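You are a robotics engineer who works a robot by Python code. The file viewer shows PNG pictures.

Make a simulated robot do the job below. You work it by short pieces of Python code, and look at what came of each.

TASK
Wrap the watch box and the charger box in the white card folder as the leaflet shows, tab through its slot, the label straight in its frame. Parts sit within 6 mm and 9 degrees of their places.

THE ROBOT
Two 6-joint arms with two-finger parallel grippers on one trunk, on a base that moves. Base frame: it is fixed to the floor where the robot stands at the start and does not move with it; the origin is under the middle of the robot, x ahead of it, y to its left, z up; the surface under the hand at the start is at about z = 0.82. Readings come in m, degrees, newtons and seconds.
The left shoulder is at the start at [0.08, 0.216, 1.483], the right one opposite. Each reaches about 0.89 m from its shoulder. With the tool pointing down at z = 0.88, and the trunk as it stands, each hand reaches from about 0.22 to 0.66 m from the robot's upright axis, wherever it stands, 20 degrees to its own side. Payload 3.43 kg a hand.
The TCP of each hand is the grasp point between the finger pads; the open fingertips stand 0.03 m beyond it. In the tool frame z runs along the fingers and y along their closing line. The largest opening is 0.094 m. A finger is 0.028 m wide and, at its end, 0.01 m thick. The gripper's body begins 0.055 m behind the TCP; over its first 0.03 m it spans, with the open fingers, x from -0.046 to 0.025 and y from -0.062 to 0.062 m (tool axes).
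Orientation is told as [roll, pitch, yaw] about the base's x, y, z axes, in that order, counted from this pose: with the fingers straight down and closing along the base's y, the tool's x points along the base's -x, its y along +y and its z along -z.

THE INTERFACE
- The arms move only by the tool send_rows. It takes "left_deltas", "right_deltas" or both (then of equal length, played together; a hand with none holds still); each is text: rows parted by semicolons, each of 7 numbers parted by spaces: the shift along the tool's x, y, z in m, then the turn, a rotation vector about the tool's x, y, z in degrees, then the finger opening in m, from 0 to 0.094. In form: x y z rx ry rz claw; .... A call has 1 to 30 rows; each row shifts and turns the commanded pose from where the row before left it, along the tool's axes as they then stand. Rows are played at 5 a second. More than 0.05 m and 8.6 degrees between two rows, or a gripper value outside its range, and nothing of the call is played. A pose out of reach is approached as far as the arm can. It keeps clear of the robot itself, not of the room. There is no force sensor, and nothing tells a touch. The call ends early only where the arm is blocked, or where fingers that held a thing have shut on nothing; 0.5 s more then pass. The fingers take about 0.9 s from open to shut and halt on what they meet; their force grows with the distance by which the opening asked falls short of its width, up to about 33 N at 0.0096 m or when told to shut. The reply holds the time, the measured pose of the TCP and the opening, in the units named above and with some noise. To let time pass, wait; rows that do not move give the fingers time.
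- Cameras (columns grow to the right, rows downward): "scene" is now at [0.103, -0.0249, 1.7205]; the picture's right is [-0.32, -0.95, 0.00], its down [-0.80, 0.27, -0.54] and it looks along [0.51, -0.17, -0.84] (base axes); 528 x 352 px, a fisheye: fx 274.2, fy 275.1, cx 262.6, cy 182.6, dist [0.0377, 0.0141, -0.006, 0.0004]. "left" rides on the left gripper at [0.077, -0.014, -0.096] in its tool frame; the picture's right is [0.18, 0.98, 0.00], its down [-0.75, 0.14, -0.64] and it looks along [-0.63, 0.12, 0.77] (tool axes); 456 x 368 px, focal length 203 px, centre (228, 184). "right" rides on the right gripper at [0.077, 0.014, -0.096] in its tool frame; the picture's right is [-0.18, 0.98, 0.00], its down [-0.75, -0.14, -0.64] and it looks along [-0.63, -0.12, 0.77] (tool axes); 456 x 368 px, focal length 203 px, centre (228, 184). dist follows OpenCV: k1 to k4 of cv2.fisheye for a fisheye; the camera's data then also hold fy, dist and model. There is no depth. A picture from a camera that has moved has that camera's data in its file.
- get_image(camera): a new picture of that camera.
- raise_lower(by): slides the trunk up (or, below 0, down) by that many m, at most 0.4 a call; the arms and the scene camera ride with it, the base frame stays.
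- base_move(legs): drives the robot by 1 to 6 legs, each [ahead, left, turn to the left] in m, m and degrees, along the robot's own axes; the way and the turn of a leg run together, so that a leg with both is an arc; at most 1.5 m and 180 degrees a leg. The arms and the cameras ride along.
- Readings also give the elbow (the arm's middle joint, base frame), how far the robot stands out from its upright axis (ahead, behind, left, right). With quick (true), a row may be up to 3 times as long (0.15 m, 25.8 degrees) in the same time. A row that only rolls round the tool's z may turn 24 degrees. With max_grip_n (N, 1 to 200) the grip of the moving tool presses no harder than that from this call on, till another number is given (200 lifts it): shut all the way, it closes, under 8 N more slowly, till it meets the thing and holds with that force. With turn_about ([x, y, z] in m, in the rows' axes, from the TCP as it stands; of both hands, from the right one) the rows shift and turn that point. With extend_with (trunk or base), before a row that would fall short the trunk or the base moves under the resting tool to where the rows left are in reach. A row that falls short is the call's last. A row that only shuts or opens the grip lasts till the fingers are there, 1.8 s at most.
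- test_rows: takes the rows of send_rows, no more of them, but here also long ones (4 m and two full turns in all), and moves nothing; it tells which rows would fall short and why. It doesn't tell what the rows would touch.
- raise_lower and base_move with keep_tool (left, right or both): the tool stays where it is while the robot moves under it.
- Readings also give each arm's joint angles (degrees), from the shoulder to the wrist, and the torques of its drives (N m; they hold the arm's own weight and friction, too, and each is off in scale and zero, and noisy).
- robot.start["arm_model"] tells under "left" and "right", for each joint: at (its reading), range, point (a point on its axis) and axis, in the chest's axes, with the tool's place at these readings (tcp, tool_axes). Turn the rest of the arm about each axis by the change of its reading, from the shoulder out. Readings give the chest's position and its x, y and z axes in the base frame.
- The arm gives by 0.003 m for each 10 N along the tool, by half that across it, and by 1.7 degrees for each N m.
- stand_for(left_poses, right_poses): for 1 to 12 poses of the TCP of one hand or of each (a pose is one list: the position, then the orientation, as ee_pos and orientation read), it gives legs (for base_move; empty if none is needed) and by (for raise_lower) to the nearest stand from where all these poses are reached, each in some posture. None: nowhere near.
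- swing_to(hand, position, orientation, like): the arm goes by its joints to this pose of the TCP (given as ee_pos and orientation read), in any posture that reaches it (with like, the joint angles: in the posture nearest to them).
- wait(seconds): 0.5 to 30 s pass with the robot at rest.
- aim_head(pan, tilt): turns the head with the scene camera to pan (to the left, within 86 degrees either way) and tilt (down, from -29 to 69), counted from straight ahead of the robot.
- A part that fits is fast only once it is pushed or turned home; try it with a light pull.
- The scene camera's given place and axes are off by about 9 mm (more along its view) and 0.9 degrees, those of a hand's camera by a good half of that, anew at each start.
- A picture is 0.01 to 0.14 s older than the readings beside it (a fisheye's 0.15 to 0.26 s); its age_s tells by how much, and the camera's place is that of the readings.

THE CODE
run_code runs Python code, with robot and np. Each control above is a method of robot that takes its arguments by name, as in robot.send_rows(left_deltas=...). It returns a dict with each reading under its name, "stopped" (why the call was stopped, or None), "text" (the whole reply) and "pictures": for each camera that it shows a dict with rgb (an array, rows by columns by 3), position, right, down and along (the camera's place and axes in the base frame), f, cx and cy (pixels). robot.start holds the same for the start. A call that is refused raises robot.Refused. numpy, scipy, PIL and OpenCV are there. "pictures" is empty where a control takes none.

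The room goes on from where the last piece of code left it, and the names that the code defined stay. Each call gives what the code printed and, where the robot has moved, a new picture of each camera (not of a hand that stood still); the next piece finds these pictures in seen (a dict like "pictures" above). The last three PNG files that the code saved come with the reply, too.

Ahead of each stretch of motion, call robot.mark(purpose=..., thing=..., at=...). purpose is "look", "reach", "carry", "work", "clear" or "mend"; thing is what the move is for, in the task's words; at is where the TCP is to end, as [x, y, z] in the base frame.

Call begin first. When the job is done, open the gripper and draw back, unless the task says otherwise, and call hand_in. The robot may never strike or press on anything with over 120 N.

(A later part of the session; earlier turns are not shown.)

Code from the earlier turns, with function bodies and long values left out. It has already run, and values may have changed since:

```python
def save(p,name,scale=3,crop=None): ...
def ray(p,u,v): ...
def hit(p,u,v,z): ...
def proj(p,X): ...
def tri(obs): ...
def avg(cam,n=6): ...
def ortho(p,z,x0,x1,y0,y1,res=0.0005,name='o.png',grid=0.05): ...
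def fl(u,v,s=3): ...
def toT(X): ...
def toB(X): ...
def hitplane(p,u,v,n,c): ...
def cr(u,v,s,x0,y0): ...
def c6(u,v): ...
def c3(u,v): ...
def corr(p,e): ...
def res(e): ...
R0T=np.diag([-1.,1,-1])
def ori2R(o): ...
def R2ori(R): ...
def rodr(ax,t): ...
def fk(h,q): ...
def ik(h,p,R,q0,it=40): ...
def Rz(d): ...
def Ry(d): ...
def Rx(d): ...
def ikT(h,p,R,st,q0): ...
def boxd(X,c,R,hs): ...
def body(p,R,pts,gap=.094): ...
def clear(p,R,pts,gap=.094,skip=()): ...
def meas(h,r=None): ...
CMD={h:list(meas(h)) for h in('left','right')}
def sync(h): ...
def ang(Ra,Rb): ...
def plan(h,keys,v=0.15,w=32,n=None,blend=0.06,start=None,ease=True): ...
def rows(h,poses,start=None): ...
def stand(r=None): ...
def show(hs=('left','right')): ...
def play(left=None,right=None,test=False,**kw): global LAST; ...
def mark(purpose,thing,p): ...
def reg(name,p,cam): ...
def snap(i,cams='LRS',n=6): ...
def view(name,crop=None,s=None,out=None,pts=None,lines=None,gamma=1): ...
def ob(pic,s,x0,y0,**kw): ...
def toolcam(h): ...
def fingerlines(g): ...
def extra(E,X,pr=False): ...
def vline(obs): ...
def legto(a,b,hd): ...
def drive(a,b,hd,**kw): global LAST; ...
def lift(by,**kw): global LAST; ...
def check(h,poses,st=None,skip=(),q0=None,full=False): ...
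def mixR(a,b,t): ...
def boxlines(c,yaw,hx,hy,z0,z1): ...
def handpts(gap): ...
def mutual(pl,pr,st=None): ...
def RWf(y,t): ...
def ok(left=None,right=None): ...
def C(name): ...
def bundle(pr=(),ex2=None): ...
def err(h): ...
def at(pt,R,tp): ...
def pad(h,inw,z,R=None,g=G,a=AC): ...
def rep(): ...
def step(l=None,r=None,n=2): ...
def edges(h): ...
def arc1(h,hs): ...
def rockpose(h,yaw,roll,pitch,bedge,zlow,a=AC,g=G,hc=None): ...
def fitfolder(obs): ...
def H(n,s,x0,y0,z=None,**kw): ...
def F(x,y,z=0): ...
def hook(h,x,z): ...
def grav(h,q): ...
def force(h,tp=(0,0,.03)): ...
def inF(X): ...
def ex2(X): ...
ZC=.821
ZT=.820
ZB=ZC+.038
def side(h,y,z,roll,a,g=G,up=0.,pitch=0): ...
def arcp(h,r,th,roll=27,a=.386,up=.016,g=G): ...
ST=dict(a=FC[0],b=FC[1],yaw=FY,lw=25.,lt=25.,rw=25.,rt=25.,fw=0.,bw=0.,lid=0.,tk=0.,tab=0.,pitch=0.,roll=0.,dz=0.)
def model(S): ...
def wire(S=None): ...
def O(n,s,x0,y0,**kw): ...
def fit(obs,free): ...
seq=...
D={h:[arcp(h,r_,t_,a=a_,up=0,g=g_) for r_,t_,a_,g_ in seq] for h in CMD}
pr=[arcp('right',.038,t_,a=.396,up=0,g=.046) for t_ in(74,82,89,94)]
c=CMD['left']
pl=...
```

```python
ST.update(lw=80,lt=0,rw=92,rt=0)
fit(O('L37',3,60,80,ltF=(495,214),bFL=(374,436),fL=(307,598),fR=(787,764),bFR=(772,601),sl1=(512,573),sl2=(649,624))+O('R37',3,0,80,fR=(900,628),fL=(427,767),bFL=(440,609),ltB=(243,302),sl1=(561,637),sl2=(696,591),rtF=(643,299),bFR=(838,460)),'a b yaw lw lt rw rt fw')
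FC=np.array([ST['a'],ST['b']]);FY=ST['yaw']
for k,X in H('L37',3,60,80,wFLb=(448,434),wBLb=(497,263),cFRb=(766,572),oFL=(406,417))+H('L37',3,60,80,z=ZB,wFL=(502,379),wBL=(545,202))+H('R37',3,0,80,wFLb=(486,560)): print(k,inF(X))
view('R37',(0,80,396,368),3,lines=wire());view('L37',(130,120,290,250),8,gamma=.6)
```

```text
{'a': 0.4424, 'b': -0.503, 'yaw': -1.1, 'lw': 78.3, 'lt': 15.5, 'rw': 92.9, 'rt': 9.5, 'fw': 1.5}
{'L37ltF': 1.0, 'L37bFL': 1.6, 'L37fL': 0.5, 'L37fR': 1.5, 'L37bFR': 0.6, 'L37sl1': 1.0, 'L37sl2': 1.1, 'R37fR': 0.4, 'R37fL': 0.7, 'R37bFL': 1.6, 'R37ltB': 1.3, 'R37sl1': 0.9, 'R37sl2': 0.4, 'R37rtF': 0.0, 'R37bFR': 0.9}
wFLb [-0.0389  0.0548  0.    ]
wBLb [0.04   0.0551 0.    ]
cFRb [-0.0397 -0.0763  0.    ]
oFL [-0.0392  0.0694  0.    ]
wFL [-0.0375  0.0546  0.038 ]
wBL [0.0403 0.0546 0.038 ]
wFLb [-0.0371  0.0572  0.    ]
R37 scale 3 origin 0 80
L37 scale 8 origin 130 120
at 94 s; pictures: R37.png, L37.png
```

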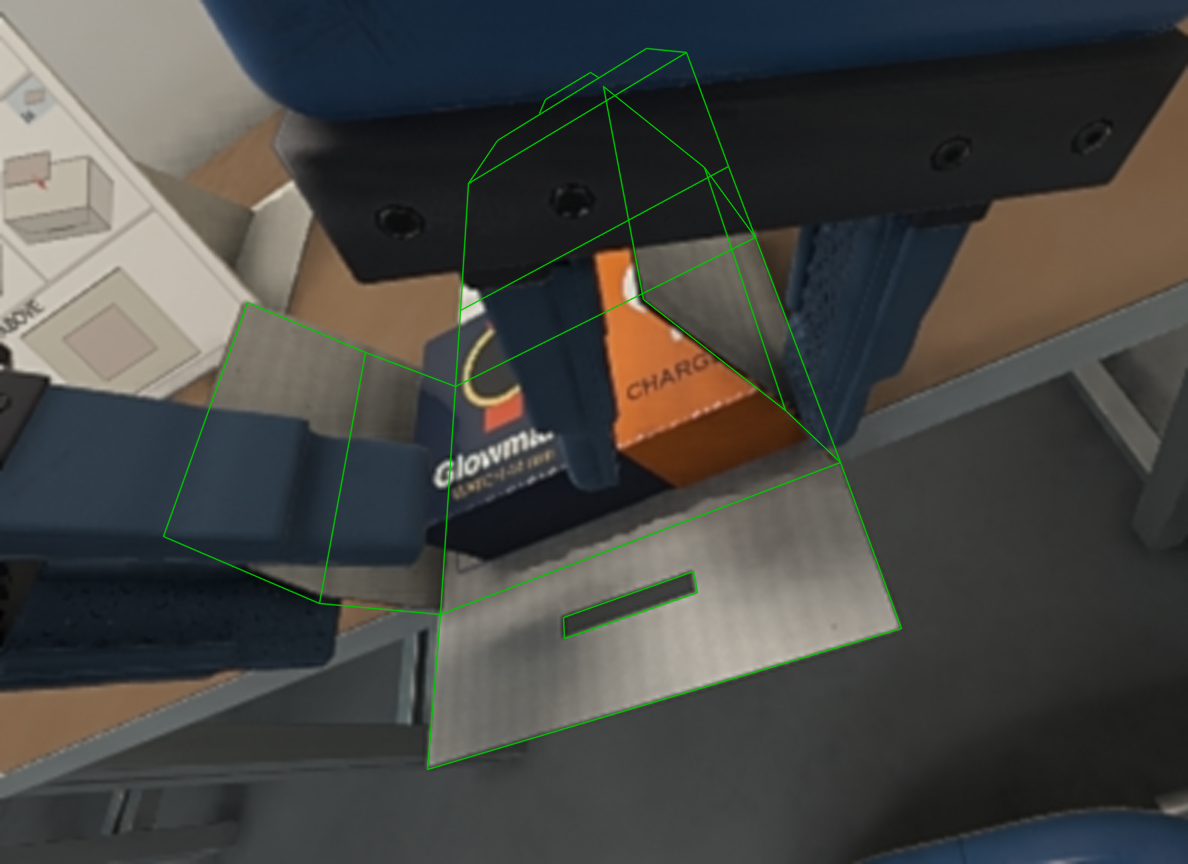

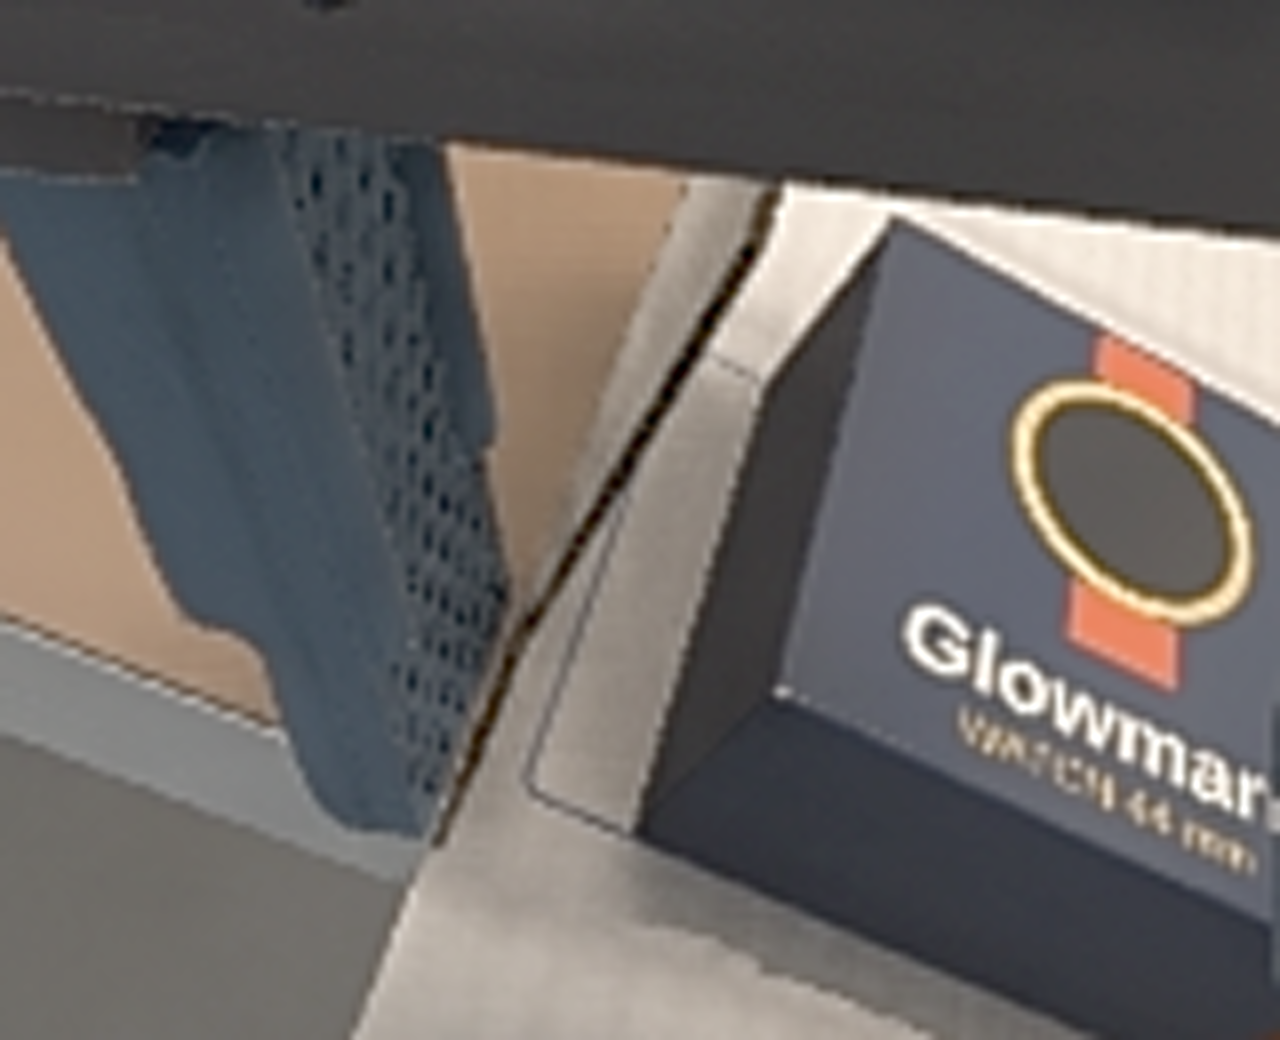

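```python
def fing(h,P,R,g,tp): return (at(P,R,tp),R,g)
RL=Rz(FY)@Rx(-30)@Ry(-28)@R0T
e=fing('left',F(-.0405,.083,.009),RL,.094,[-.014,.047,.03]);e=(e[0]-[-.002,-.001,.002],e[1],e[2])
m=fing('left',F(-.0405,.097,.032),RL,.094,[-.014,.047,.03]);m=(m[0]-[-.002,-.001,.002],m[1],m[2])
pl=plan('left',[m,e],v=.06,blend=.1)
check('left',pl);mutual(pl,[CMD['right']])
mark('mend','folder, held at its left crease',e[0])
if ok(pl): r=play(left=pl);rep()
snap(38);view('L38',(60,80,456,368),3,lines=wire());view('R38',(0,80,396,368),3)
```

```text
left end q [-25. -23.   0. 107.  17. -47.  24.] margin 27.4 ikerr 0.0 dq 8 {'table': 0.004}
between arms 0.024 at 8 of 9
every row is in reach
left T [ 0.3756 -0.4503  0.8701] [-33.2 -24.   13.8] gap 0.0935 err mm [-3.  -2.   1.4] deg 0.1 q [-25.7, -23.1, 0.0, 107.4, 16.4, -46.8, 24.9] tau [1.14, 1.85, 1.04, 7.19, 0.55, 0.79, -0.11]
stand [ 0.018 -0.485  0.142  1.443] t 96.3 stopped None
left pad [ 0.3902 -0.4234  0.8238] push [ 0.7 -1.1 -0.6]
right pad [ 0.3942 -0.5813  0.8596] push [-0.3  0.3  0.8]
L38 scale 3 origin 60 80
R38 scale 3 origin 0 80
at 96 s; pictures: scene, left, L38.png, R38.png
```

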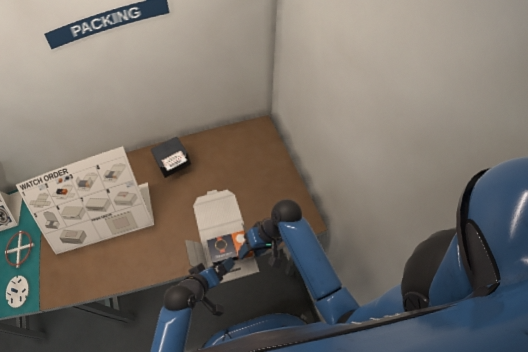

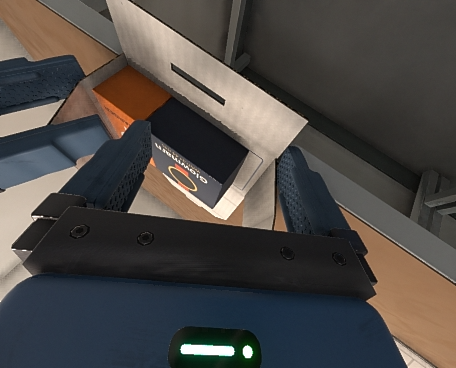

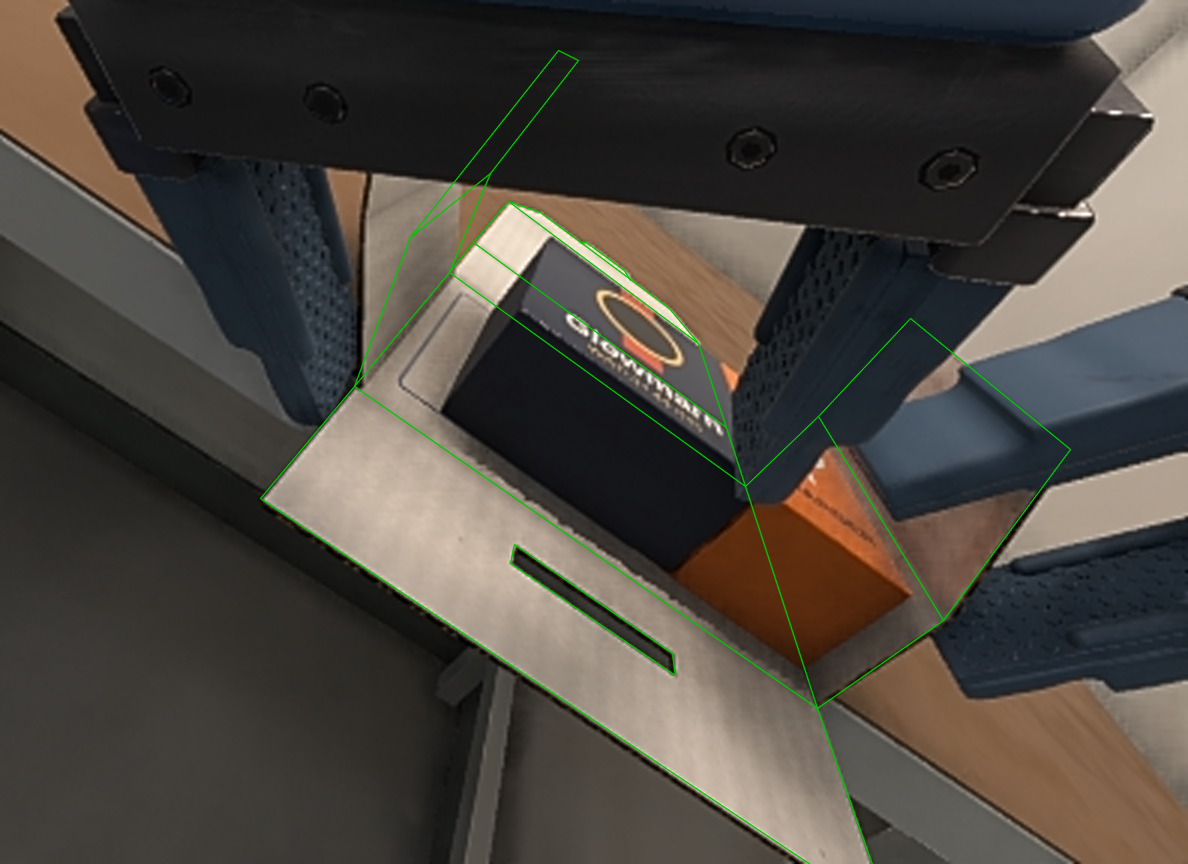

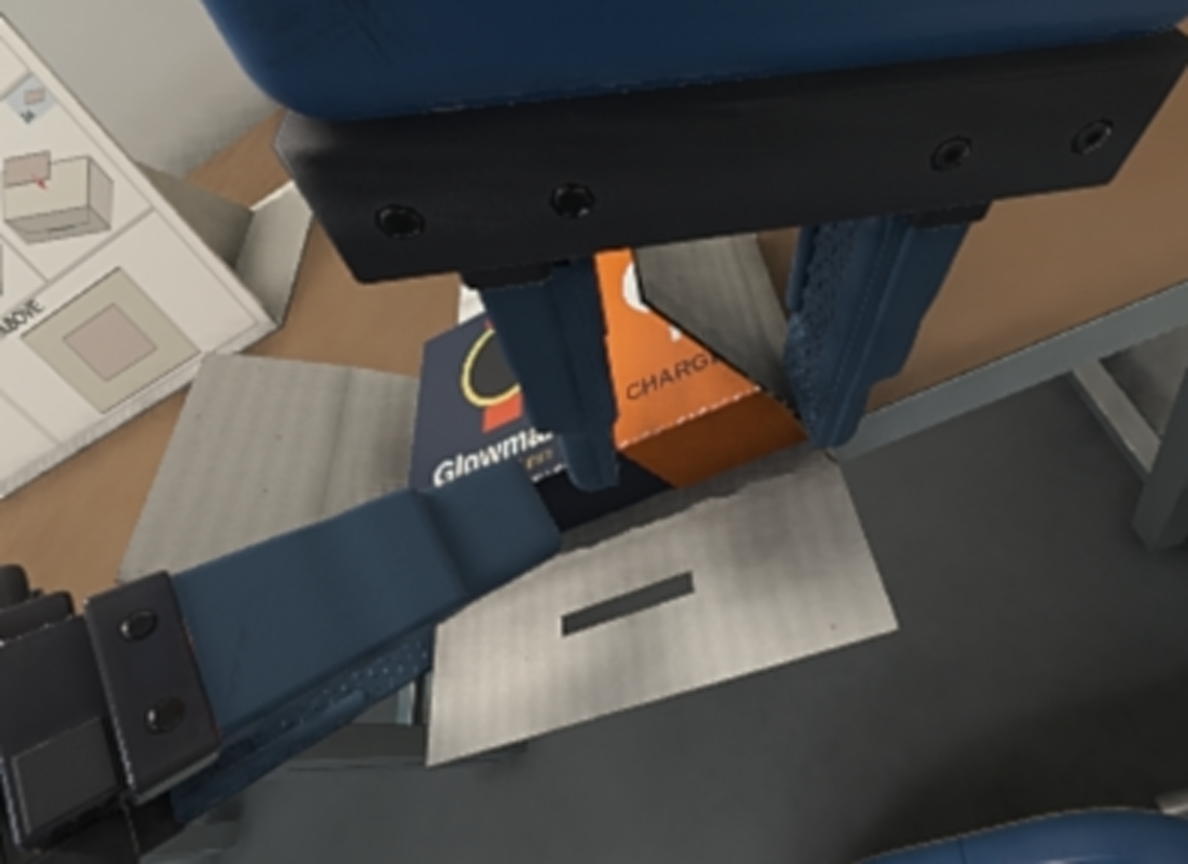

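```python
fit(O('R38',3,0,80,ltB=(202,352),lwB=(352,367))+O('L38',3,60,80,lwF=(363,215)),'lw lt')
RR=lambda p_:Rz(FY)@Rx(27)@Ry(-p_)@R0T
pr=[fing('right',F(x_,-.078-.039*np.cos(np.radians(t_)),.039*np.sin(np.radians(t_))),RR(p_),g_,[-.014,-g_/2,.03]) for x_,t_,p_,g_ in[(-.034,95,4,.046),(-.036,98,9,.046),(-.037,103,13,.046),(-.038,108,15,.046),(-.038,111,15,.046)]]
mutual([CMD['left']],pr)
mark('work','right side wall',pr[-1][0])
if ok(None,pr): r=play(right=pr);rep()
snap(39,'LR');view('L39',(60,80,456,368),3,lines=wire())
```

```text
{'lw': 63.0, 'lt': 3.5}
{'R38ltB': 0.3, 'R38lwB': 0.5, 'L38lwF': 2.4}
between arms 0.003 at 4 of 5
every row is in reach
right T [ 0.3805 -0.5568  0.8915] [ 27.8 -13.5  -8.3] gap 0.0464 err mm [-1.6  0.   1.1] deg 0.3 q [-13.5, -19.4, 0.0, 112.3, 22.1, -71.0, 15.4] tau [-0.06, 3.25, 0.05, 7.04, 0.79, 0.45, -0.1]
stand [ 0.018 -0.485  0.142  1.443] t 97.6 stopped None
left pad [ 0.3901 -0.4229  0.8234] push [ 3.1 -4.  -3.4]
right pad [ 0.3882 -0.5645  0.8552] push [-1.   0.7  1. ]
L39 scale 3 origin 60 80
at 98 s; pictures: scene, right, L39.png
```

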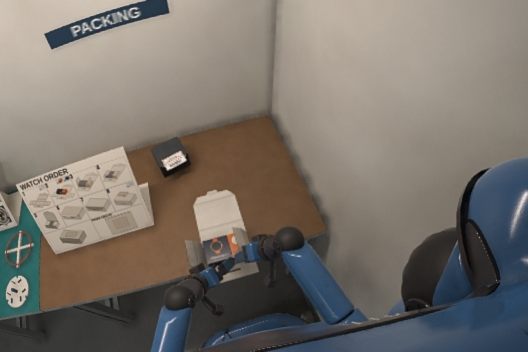

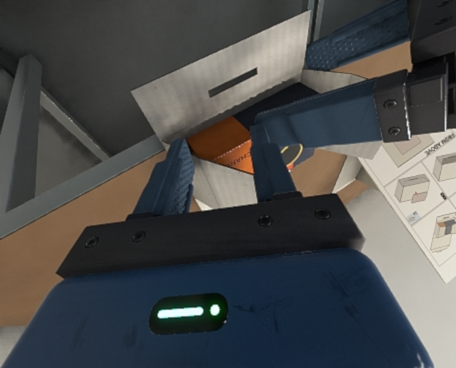

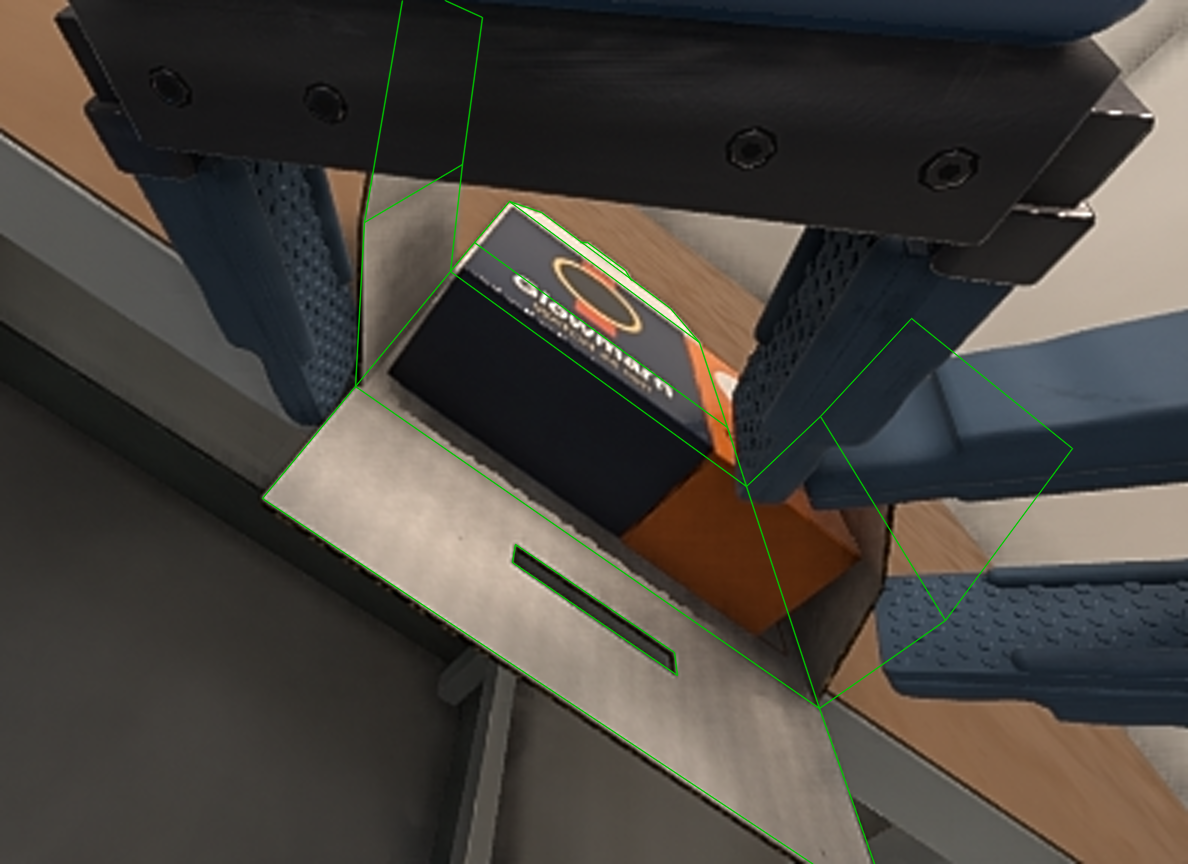

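```python
pr=[fing('right',F(x_,-.078-r_*np.cos(np.radians(t_)),r_*np.sin(np.radians(t_))),RR(p_),g_,[-.014,-g_/2,.03]) for x_,t_,p_,g_,r_ in[(-.038,104,15,.046,.039),(-.038,90,15,.046,.039),(-.038,73,15,.046,.039),(-.039,56,15,.046,.039),(-.044,42,15,.046,.04),(-.058,36,15,.046,.042),(-.07,36,15,.046,.044)]]
c=CMD['left'];pl=[tuple(c)]*3+[(c[0]+np.array(d)/1000,c[1],.094) for d in[(-1,4,1),(-5,11,2),(-16,16,5),(-26,18,8)]]
mutual(pl,pr)
mark('clear','side walls',pr[-1][0])
if ok(pl,pr): r=play(left=pl,right=pr);rep()
snap(40);view('L40',(60,80,456,368),3,lines=wire());view('R40',(0,80,396,368),3,lines=wire())
```

```text
between arms 0.008 at 0 of 7
every row is in reach
left T [ 0.3513 -0.4296  0.8793] [-33.3 -24.   13.8] gap 0.0937 err mm [-1.3  0.8  2.6] deg 0.1 q [-23.3, -28.1, 0.0, 112.0, 18.5, -47.1, 21.5] tau [0.96, 0.54, 0.9, 6.82, 0.52, 0.61, -0.11]
right T [ 0.3475 -0.6055  0.8802] [ 28.  -13.5  -8.3] gap 0.0462 err mm [-1.6  0.2  0.3] deg 0.3 q [-1.2, -25.4, 0.0, 114.3, 26.7, -72.6, 1.9] tau [0.06, 1.45, -0.22, 7.13, 0.54, 0.32, -0.1]
stand [ 0.016 -0.486  0.142  1.442] t 99.5 stopped None
left pad [ 0.3659 -0.4026  0.8329] push [ 1.  -1.6 -1.8]
right pad [ 0.3552 -0.613   0.8439] push [-1.1 -0.9  1.7]
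L40 scale 3 origin 60 80
R40 scale 3 origin 0 80
at 99 s; pictures: scene, right, left, L40.png, R40.png
```

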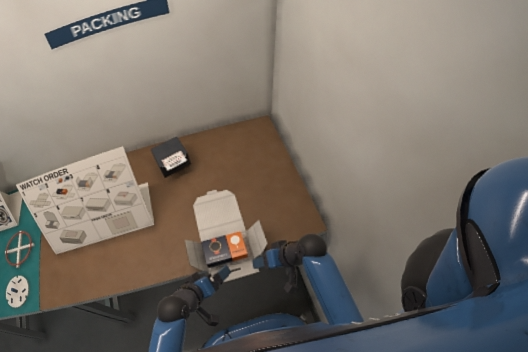

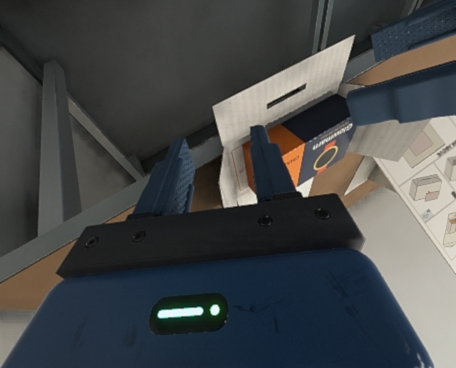

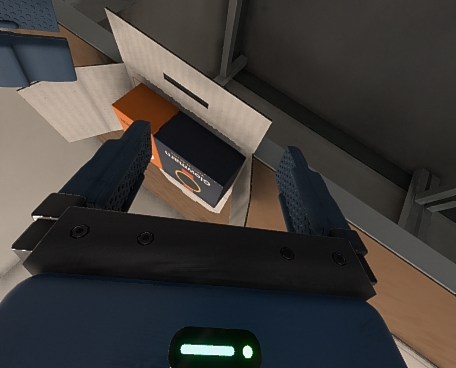

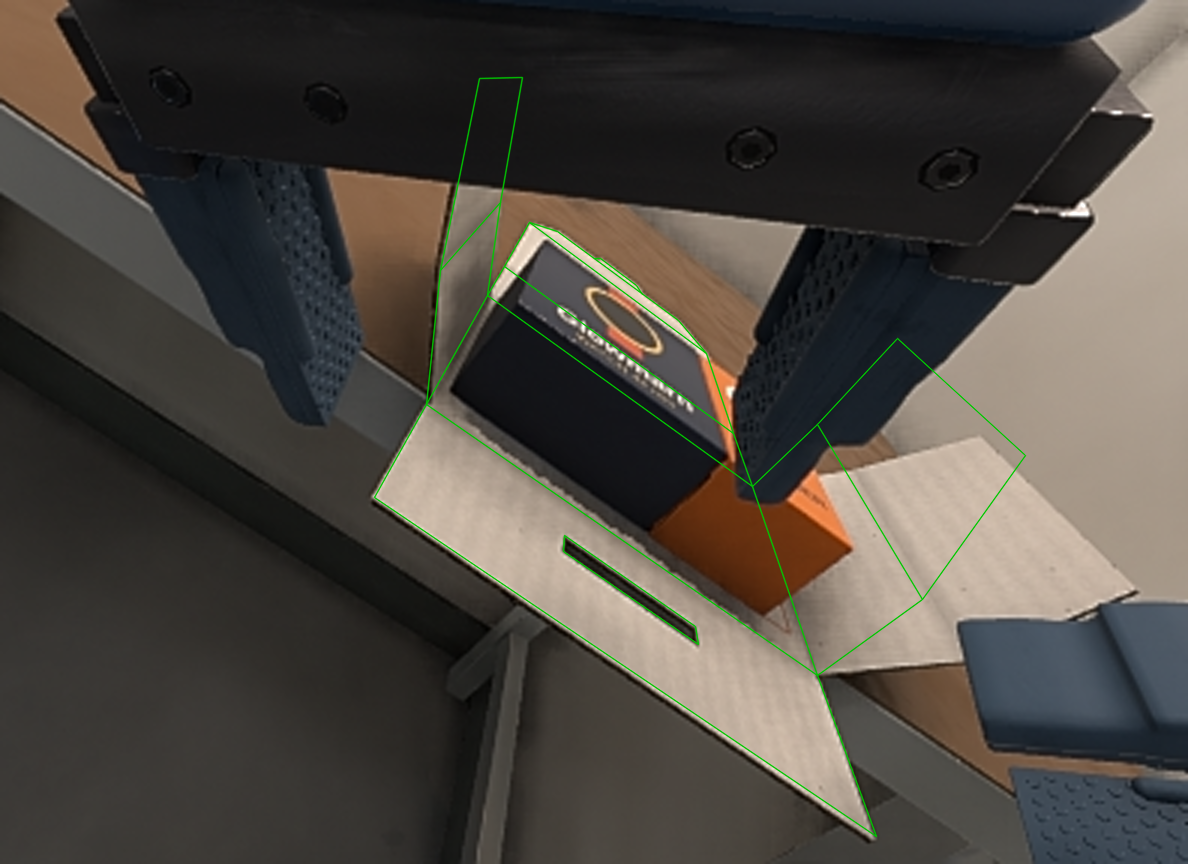

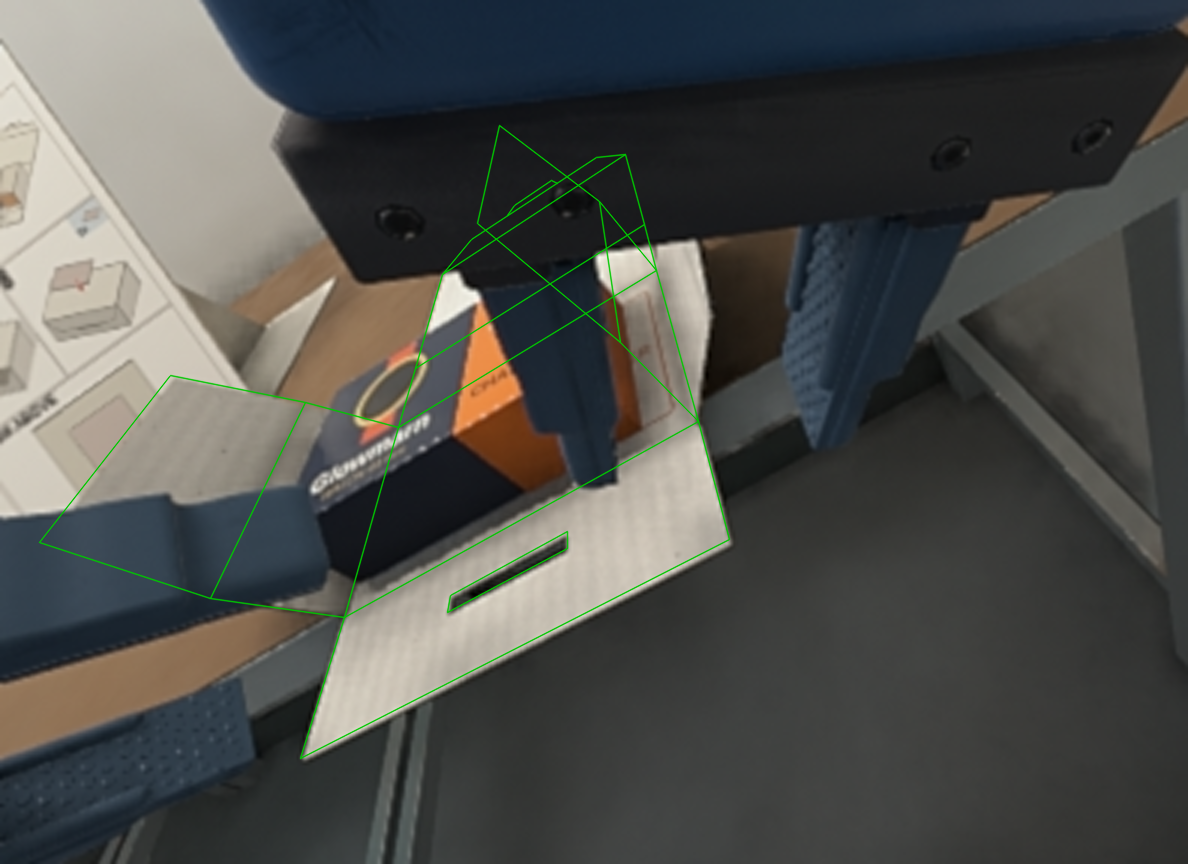

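```python
ST.update(rw=60,rt=5)
fit(O('L40',3,60,80,rtB=(980,436),rtF=(1137,592),rwB=(850,472),bFR=(818,675),bFL=(428,404),fL=(373,496),fR=(875,837))+O('R40',3,0,80,rwF=(714,313),ltB=(168,376),fR=(731,541),fL=(302,758),bFL=(345,616)),'a b yaw rw rt lw')
FC=np.array([ST['a'],ST['b']]);FY=ST['yaw']
PAN=dict(lw='bFL lwF lwB bBL',lt='lwF ltF ltB lwB',rw='bFR rwF rwB bBR',rt='rwF rtF rtB rwB',fw='bFL fL fR bFR',bw='bBL bwL bwR bBR',lid='bwL lidL lidR bwR',tk='lidL tkL tkR lidR',tab='tabL0 tabL tabR tabR0')
def cloud(S):
    P=model(S);o={}
    for k,v in PAN.items():
        a,b,c,d=[P[x] for x in v.split()];u=np.linspace(0,1,max(3,int(np.linalg.norm(b-a)/.004)))[:,None,None];w=np.linspace(0,1,int(np.linalg.norm(d-a)/.005))[None,:,None]
        o[k]=((a+(b-a)*u)*(1-w)+(d+(c-d)*u)*w).reshape(-1,3)
    g=np.stack(np.meshgrid(np.linspace(-.04,.04,12),np.linspace(-.071,.071,20),[.02,.038]),-1).reshape(-1,3)
    o['boxes']=g@(Rz(S['yaw'])@Rx(S['roll'])).T+[S['a'],S['b'],ZC+S['dz']];return o
def hboxes(g):
    B={}
    for s,n in((1,'+'),(-1,'-')):
        B['tip'+n]=([0,s*(g/2+.005),.02],[.014,.005,.01]);B['fin'+n]=([0,s*(g/2+.009),-.0225],[.015,.009,.0325]);B['car'+n]=([0,s*(g/2+.006),-.067],[.02,.01,.018])
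    B['plate']=([0,0,-.065],[.026,.046,.01]);B['body']=([0,0,-.1],[.029,.057,.025]);B['blk']=([-.03,0,-.095],[.016,.022,.03]);B['cam']=([.084,0,-.104],[.022,.032,.022]);B['arm']=([.05,0,-.135],[.035,.012,.015]);B['wrist']=([0,0,-.185],[.04,.04,.06])
    return B
def near(pose,S=None,th=.015):
    p,R,g=pose;o={}
    for k,X in cloud(S or ST).items():
        Y=(X-p)@R
        for n,(c,hs) in hboxes(g).items():
            d=boxd(Y,np.array(c),np.eye(3),np.array(hs)).min()
            if d<th: o[n+'/'+k]=round(float(d*1000))
    return o
def nearpath(poses,S=None,th=.015):
    o={}
    for i,ps in enumerate(poses):
        for k,v in near(ps,S[i] if isinstance(S,list) else S,th).items():
            if k not in o or v<o[k][0]: o[k]=(v,i)
    print('near',len(poses),o)
RU=Rz(FY)@Rx(42)@Ry(-12)@R0T
def under(x,y,z,R=RU): 
    low=min((R@[xx,-.01,.03])[2] for xx in(-.014,.014));p=at(F(x,y,0),R,[.014,.01,.03]);p[2]=ZT+z-low;return (p,R,0.)
pr=plan('right',[under(-.085,-.145,.07),under(-.02,-.15,.10),under(.10,-.135,.05),under(.14,-.10,.012)],blend=.1)
RLf=Rz(FY)@Ry(-15)@R0T
gl=lambda y,z,g:(at(F(-.022,y,z),RLf,[0,0,.03]),RLf,g)
pl=plan('left',[(CMD['left'][0]+[-.005,0,.06],),gl(-.03,.115,.07),gl(-.098,.105,.07),gl(-.098,.072,.07),gl(-.079,.072,.02)],blend=.07)
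pl=[tuple(CMD['left'])]*2+pl
ql=check('left',pl);qr=check('right',pr);mutual(pl,pr);nearpath(pl);nearpath(pr)
mutual([gl(-.077,.10,0)],[under(.14,-.066,.002)]);check('right',[under(.14,-.066,.002)],q0=qr)
ok(pl,pr)
```

```text
{'a': 0.4424, 'b': -0.5031, 'yaw': -1.2, 'rw': 53.6, 'rt': 14.3, 'lw': 62.4}
{'L40rtB': 0.6, 'L40rtF': 0.6, 'L40rwB': 0.5, 'L40bFR': 0.5, 'L40bFL': 0.6, 'L40fL': 0.5, 'L40fR': 0.5, 'R40rwF': 0.4, 'R40ltB': 0.8, 'R40fR': 1.0, 'R40fL': 0.7, 'R40bFL': 0.3}
left end q [-50.   8.   0.  94. -11. -92.  47.] margin 15.9 ikerr 0.0001 dq 9 {'table': 0.026}
right end q [  9.  18.   0.  61.  44. -75. -13.] margin 16.3 ikerr 0.0 dq 9 {'table': 0.013, 'rwall': 0.007}
between arms 0.038 at 13 of 17
near 17 {'tip-/rt': (-3, 14), 'fin-/rt': (5, 14)}
near 14 {}
between arms 0.045 at 0 of 1
right end q [  4.  18.   0.  59.  45. -71. -11.] margin 44.3 ikerr 0.0 dq 4 {'table': 0.003}
every row is in reach
at 99 s; pictures: scene
```

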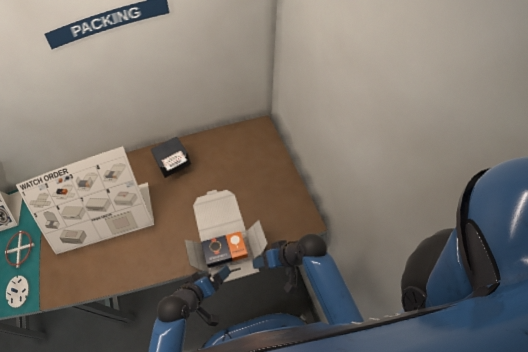

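```python
pr=plan('right',[under(-.09,-.115,.09),under(-.03,-.115,.112),under(.08,-.115,.10),under(.14,-.098,.010)],blend=.08)
pl=plan('left',[(CMD['left'][0]+[-.005,0,.06],),gl(-.03,.115,.07),gl(-.102,.105,.07),gl(-.102,.07,.07),gl(-.079,.072,.016)],blend=.06)
pl=[tuple(CMD['left'])]*3+pl
ql=check('left',pl);qr=check('right',pr);mutual(pl,pr);nearpath(pl);nearpath(pr)
mark('reach','right side flap and lid of the folder',pl[-1][0])
if ok(pl,pr): r=play(left=pl,right=pr)
snap(41);view('L41',(60,80,456,368),3,lines=wire());view('R41',(0,80,396,368),3,lines=wire())
```

```text
left end q [-50.   8.   0.  94. -11. -92.  47.] margin 15.8 ikerr 0.0001 dq 9 {'table': 0.026}
right end q [  8.  18.   0.  61.  44. -75. -13.] margin 18.5 ikerr 0.0 dq 8 {'table': 0.011, 'rwall': 0.039}
between arms 0.035 at 14 of 18
near 18 {'tip-/rt': (-4, 15), 'fin-/rt': (4, 15)}
near 14 {}
every row is in reach
left T [ 0.4096 -0.5844  0.9243] [ -0.1 -14.9  -1.2] gap 0.0453 err mm [-1.3 -3.   2.3] deg 0.1 q [-50.4, 8.4, 0.0, 94.2, -11.2, -92.4, 47.6] tau [1.31, 12.01, 0.98, 6.38, -0.09, 0.18, -0.04]
right T [ 0.5866 -0.6342  0.8611] [42.7 -8.9 -9.5] gap 0.0002 err mm [-0.5 -0.9  0.4] deg 0.2 q [8.8, 17.5, 0.0, 61.1, 44.6, -74.7, -13.4] tau [-0.33, 13.89, -0.15, 6.66, 0.83, 0.08, -0.05]
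stand [ 0.017 -0.486  0.142  1.443] t 103.6 stopped None
L41 scale 3 origin 60 80
R41 scale 3 origin 0 80
at 105 s; pictures: scene, right, left, L41.png, R41.png
```

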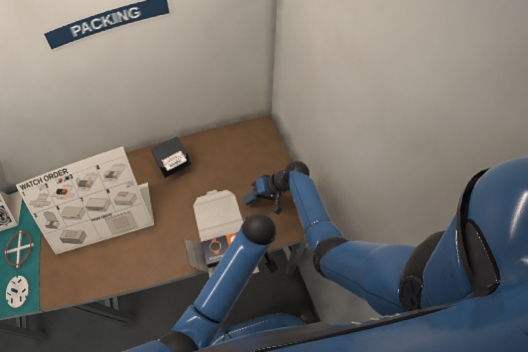

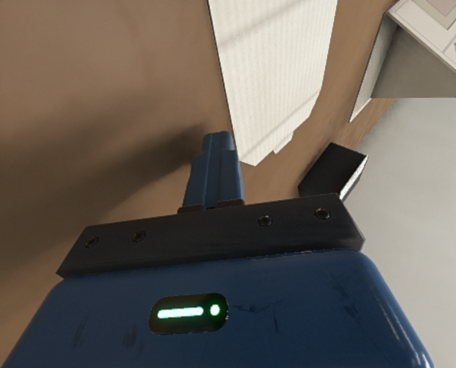

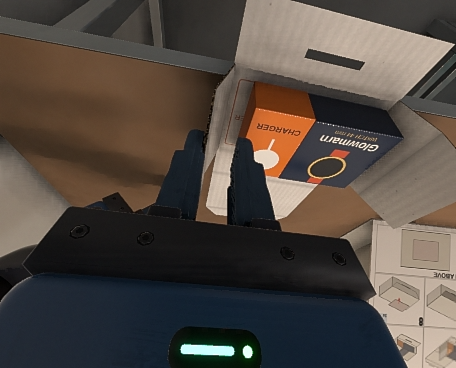

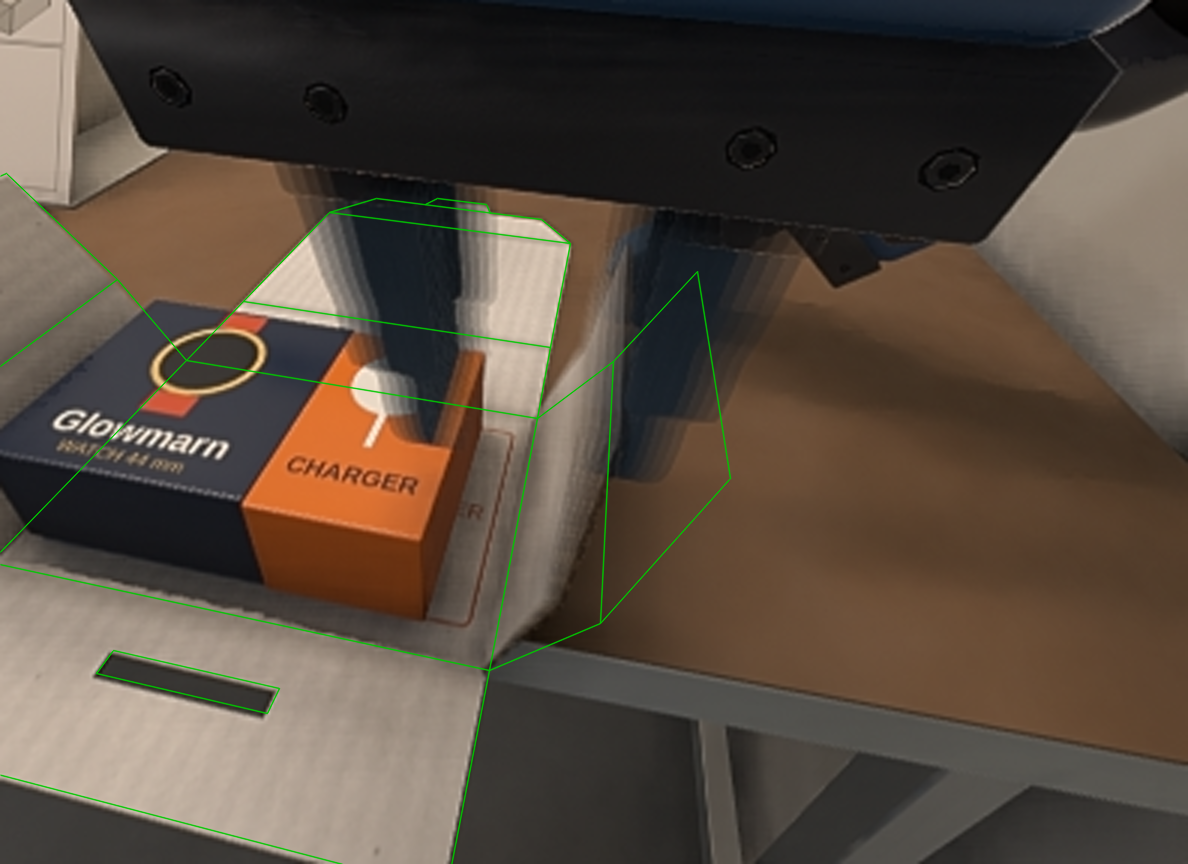

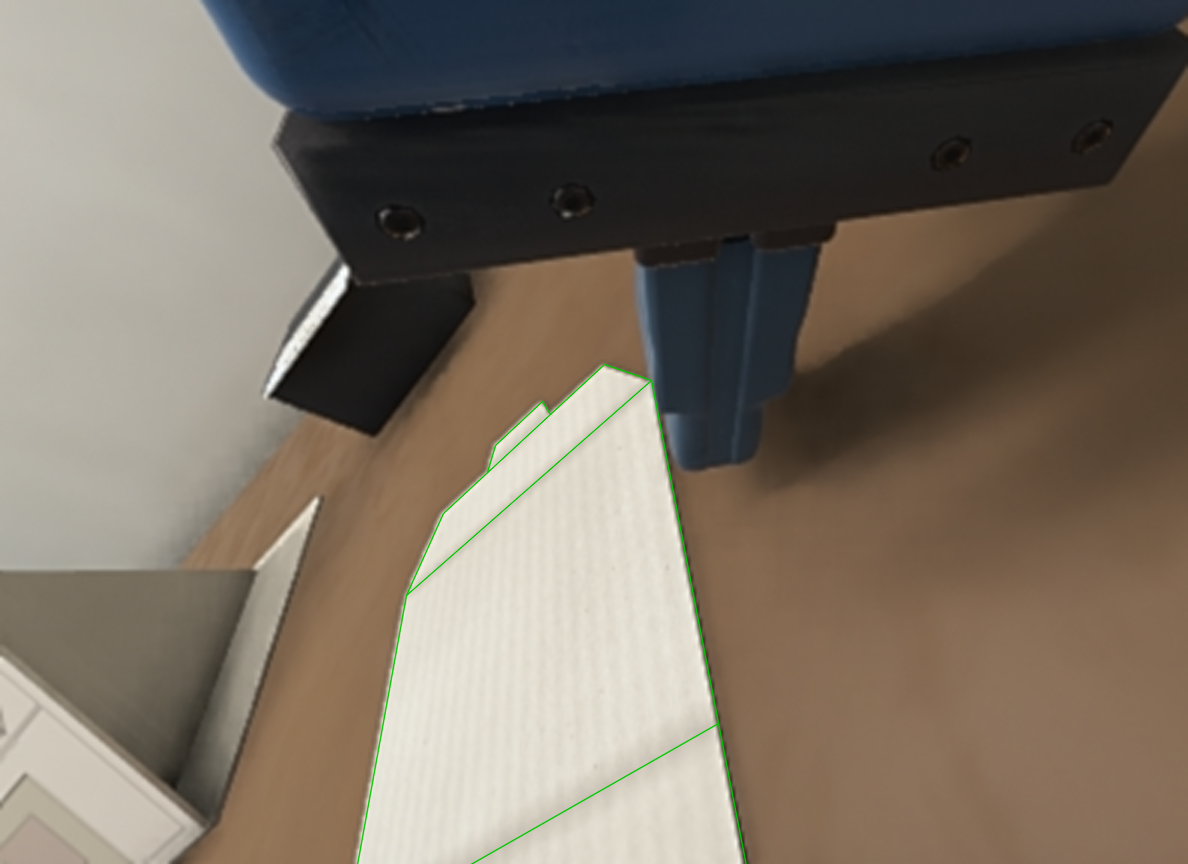

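```python
c=CMD['left'][0].copy()
pl=[(c,RLf,0.)]+plan('left',[(c+[0,.003,.029],RLf,0.)],n=7,start=(c,RLf,0.))
mark('work','folder, raised by its right side flap',pl[-1][0])
r=play(left=pl,max_grip_n=200);rep()
snap(42,n=3)
ST.update(roll=-10.5,dz=.0142,b=ST['b']+.0013,rw=80,rt=0)
view('L42',(60,80,456,368),2,lines=wire());view('R42',(0,80,396,368),3,lines=wire())
```

```text
left T [ 0.4106 -0.5794  0.9513] [ -0.2 -14.9  -1.3] gap 0.0006 err mm [-0.3 -1.1  0.3] deg 0.2 q [-49.9, 8.3, 0.0, 99.1, -11.1, -97.2, 46.0] tau [0.48, 12.93, 0.59, 6.74, -0.3, -0.04, 0.07]
stand [ 0.017 -0.486  0.142  1.443] t 107.1 stopped None
left pad [ 0.4183 -0.5794  0.9223] push [-0.7  1.4  2.2]
right pad [ 0.5933 -0.6148  0.8393] push [-0.3  0.1 -0.2]
L42 scale 2 origin 60 80
R42 scale 3 origin 0 80
at 107 s; pictures: scene, left, L42.png, R42.png
```

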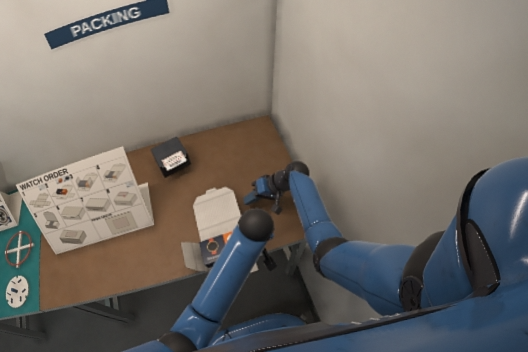

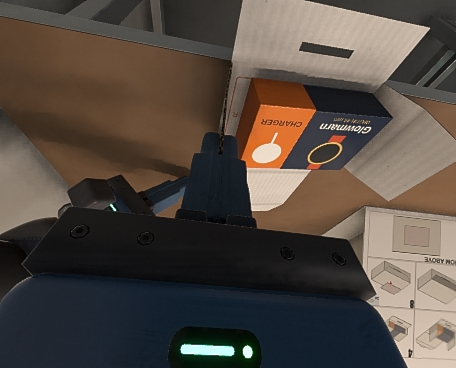

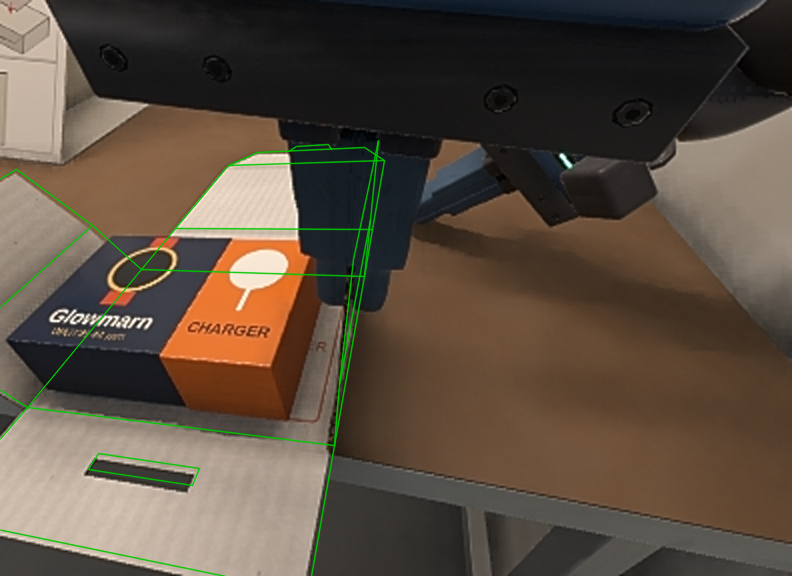

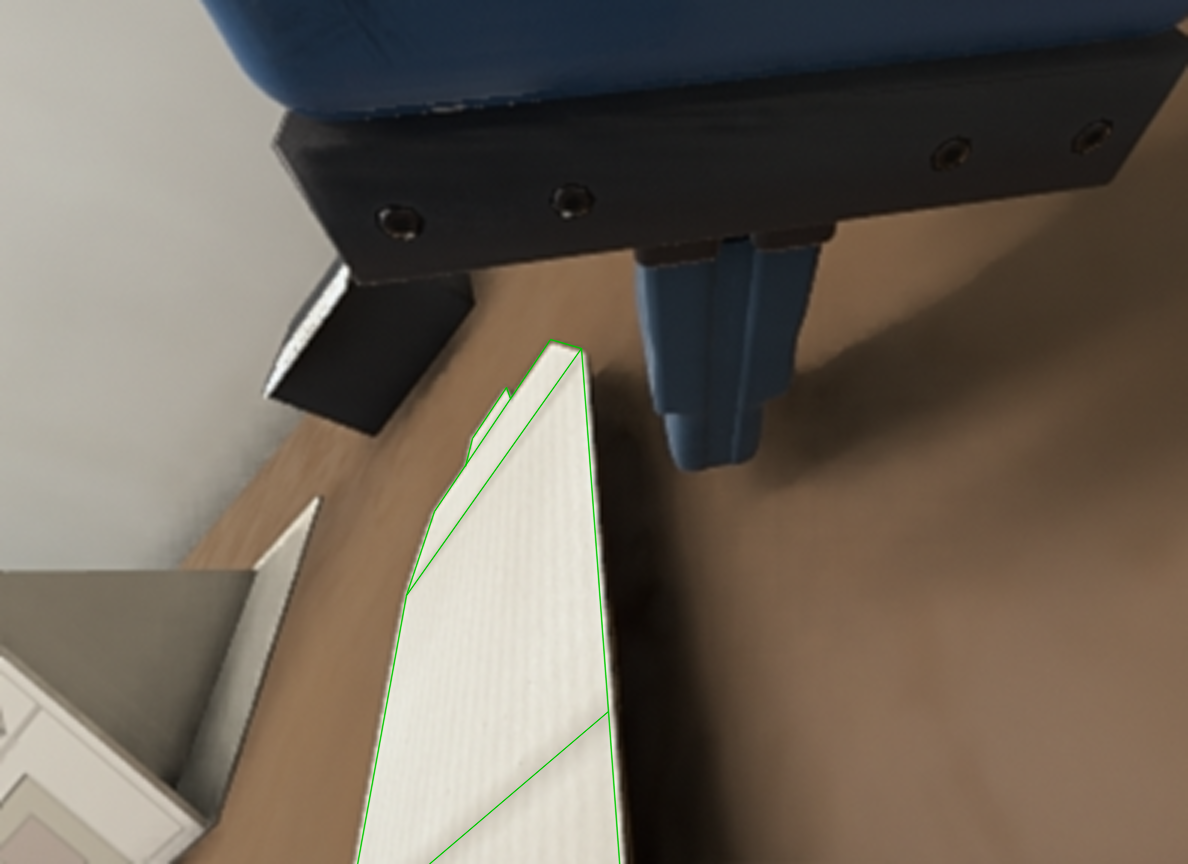

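```python
def lidarc(t,r_=.092,pitch=12,roll=42,dy=0):
    R=Rz(FY)@Rx(roll)@Ry(-pitch)@R0T
    return (at(F(.05+r_*np.cos(np.radians(t)),-.078+dy,r_*np.sin(np.radians(t))),R,[.014,.009,.012]),R,0.)
pr=plan('right',[under(.14,-.085,.003),under(.14,-.062,.0025)],n=5)
pr+=[pr[-1]]*2+[lidarc(t,pitch=p_,roll=ro,dy=.002) for t,p_,ro in[(19,12,42),(22,11,43),(27,10,45),(33,8,47),(38,6,48)]]
c=CMD['left'][0].copy()
pl=[tuple(CMD['left'])]*5+plan('left',[(c+[0,-.003,-.029],)],n=6)
mutual(pl,pr);check('right',pr);print([ (p[0]).round(3) for p in pr[4:9]])
mark('work','lid of the folder',pr[-1][0])
if ok(pl,pr): r=play(left=pl,right=pr);rep()
snap(43,n=3)
ST.update(roll=0,dz=0,b=ST['b']-.0013,rw=90,rt=0,bw=35,lid=6)
view('L43',(60,80,456,368),3,lines=wire());view('R43',(0,80,396,368),2,lines=wire())
```

```text
between arms 0.044 at 6 of 12
right end q [  6.  19.   0.  61.  49. -80. -11.] margin 34.5 ikerr 0.0001 dq 3 {'table': 0.004, 'rwall': 0.057}
[array([ 0.588, -0.597,  0.853]), array([ 0.588, -0.597,  0.853]), array([ 0.588, -0.597,  0.853]), array([ 0.589, -0.599,  0.856]), array([ 0.587, -0.599,  0.86 ])]
every row is in reach
left T [ 0.4104 -0.583   0.9243] [ -0.2 -15.1  -1. ] gap 0.0006 err mm [-0.6 -1.7  2.3] deg 0.3 q [-50.3, 8.1, 0.0, 94.4, -11.2, -92.2, 47.7] tau [1.04, 11.02, 0.75, 5.08, -0.05, -0.12, -0.22]
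right T [ 0.5757 -0.5993  0.8816] [47.9 -4.2 -5.5] gap 0.0002 err mm [ 0.1 -1.4  1.7] deg 0.4 q [6.3, 18.3, 0.0, 61.4, 48.8, -80.7, -11.3] tau [-0.63, 13.11, 0.05, 5.46, 1.03, -0.58, -0.13]
stand [ 0.018 -0.487  0.135  1.443] t 109.9 stopped None
left pad [ 0.4182 -0.583   0.8953] push [-0.1  1.  -3.2]
right pad [ 0.5793 -0.5774  0.8615] push [-2.6  1.1  0.2]
L43 scale 3 origin 60 80
R43 scale 2 origin 0 80
at 110 s; pictures: scene, right, left, L43.png, R43.png
```

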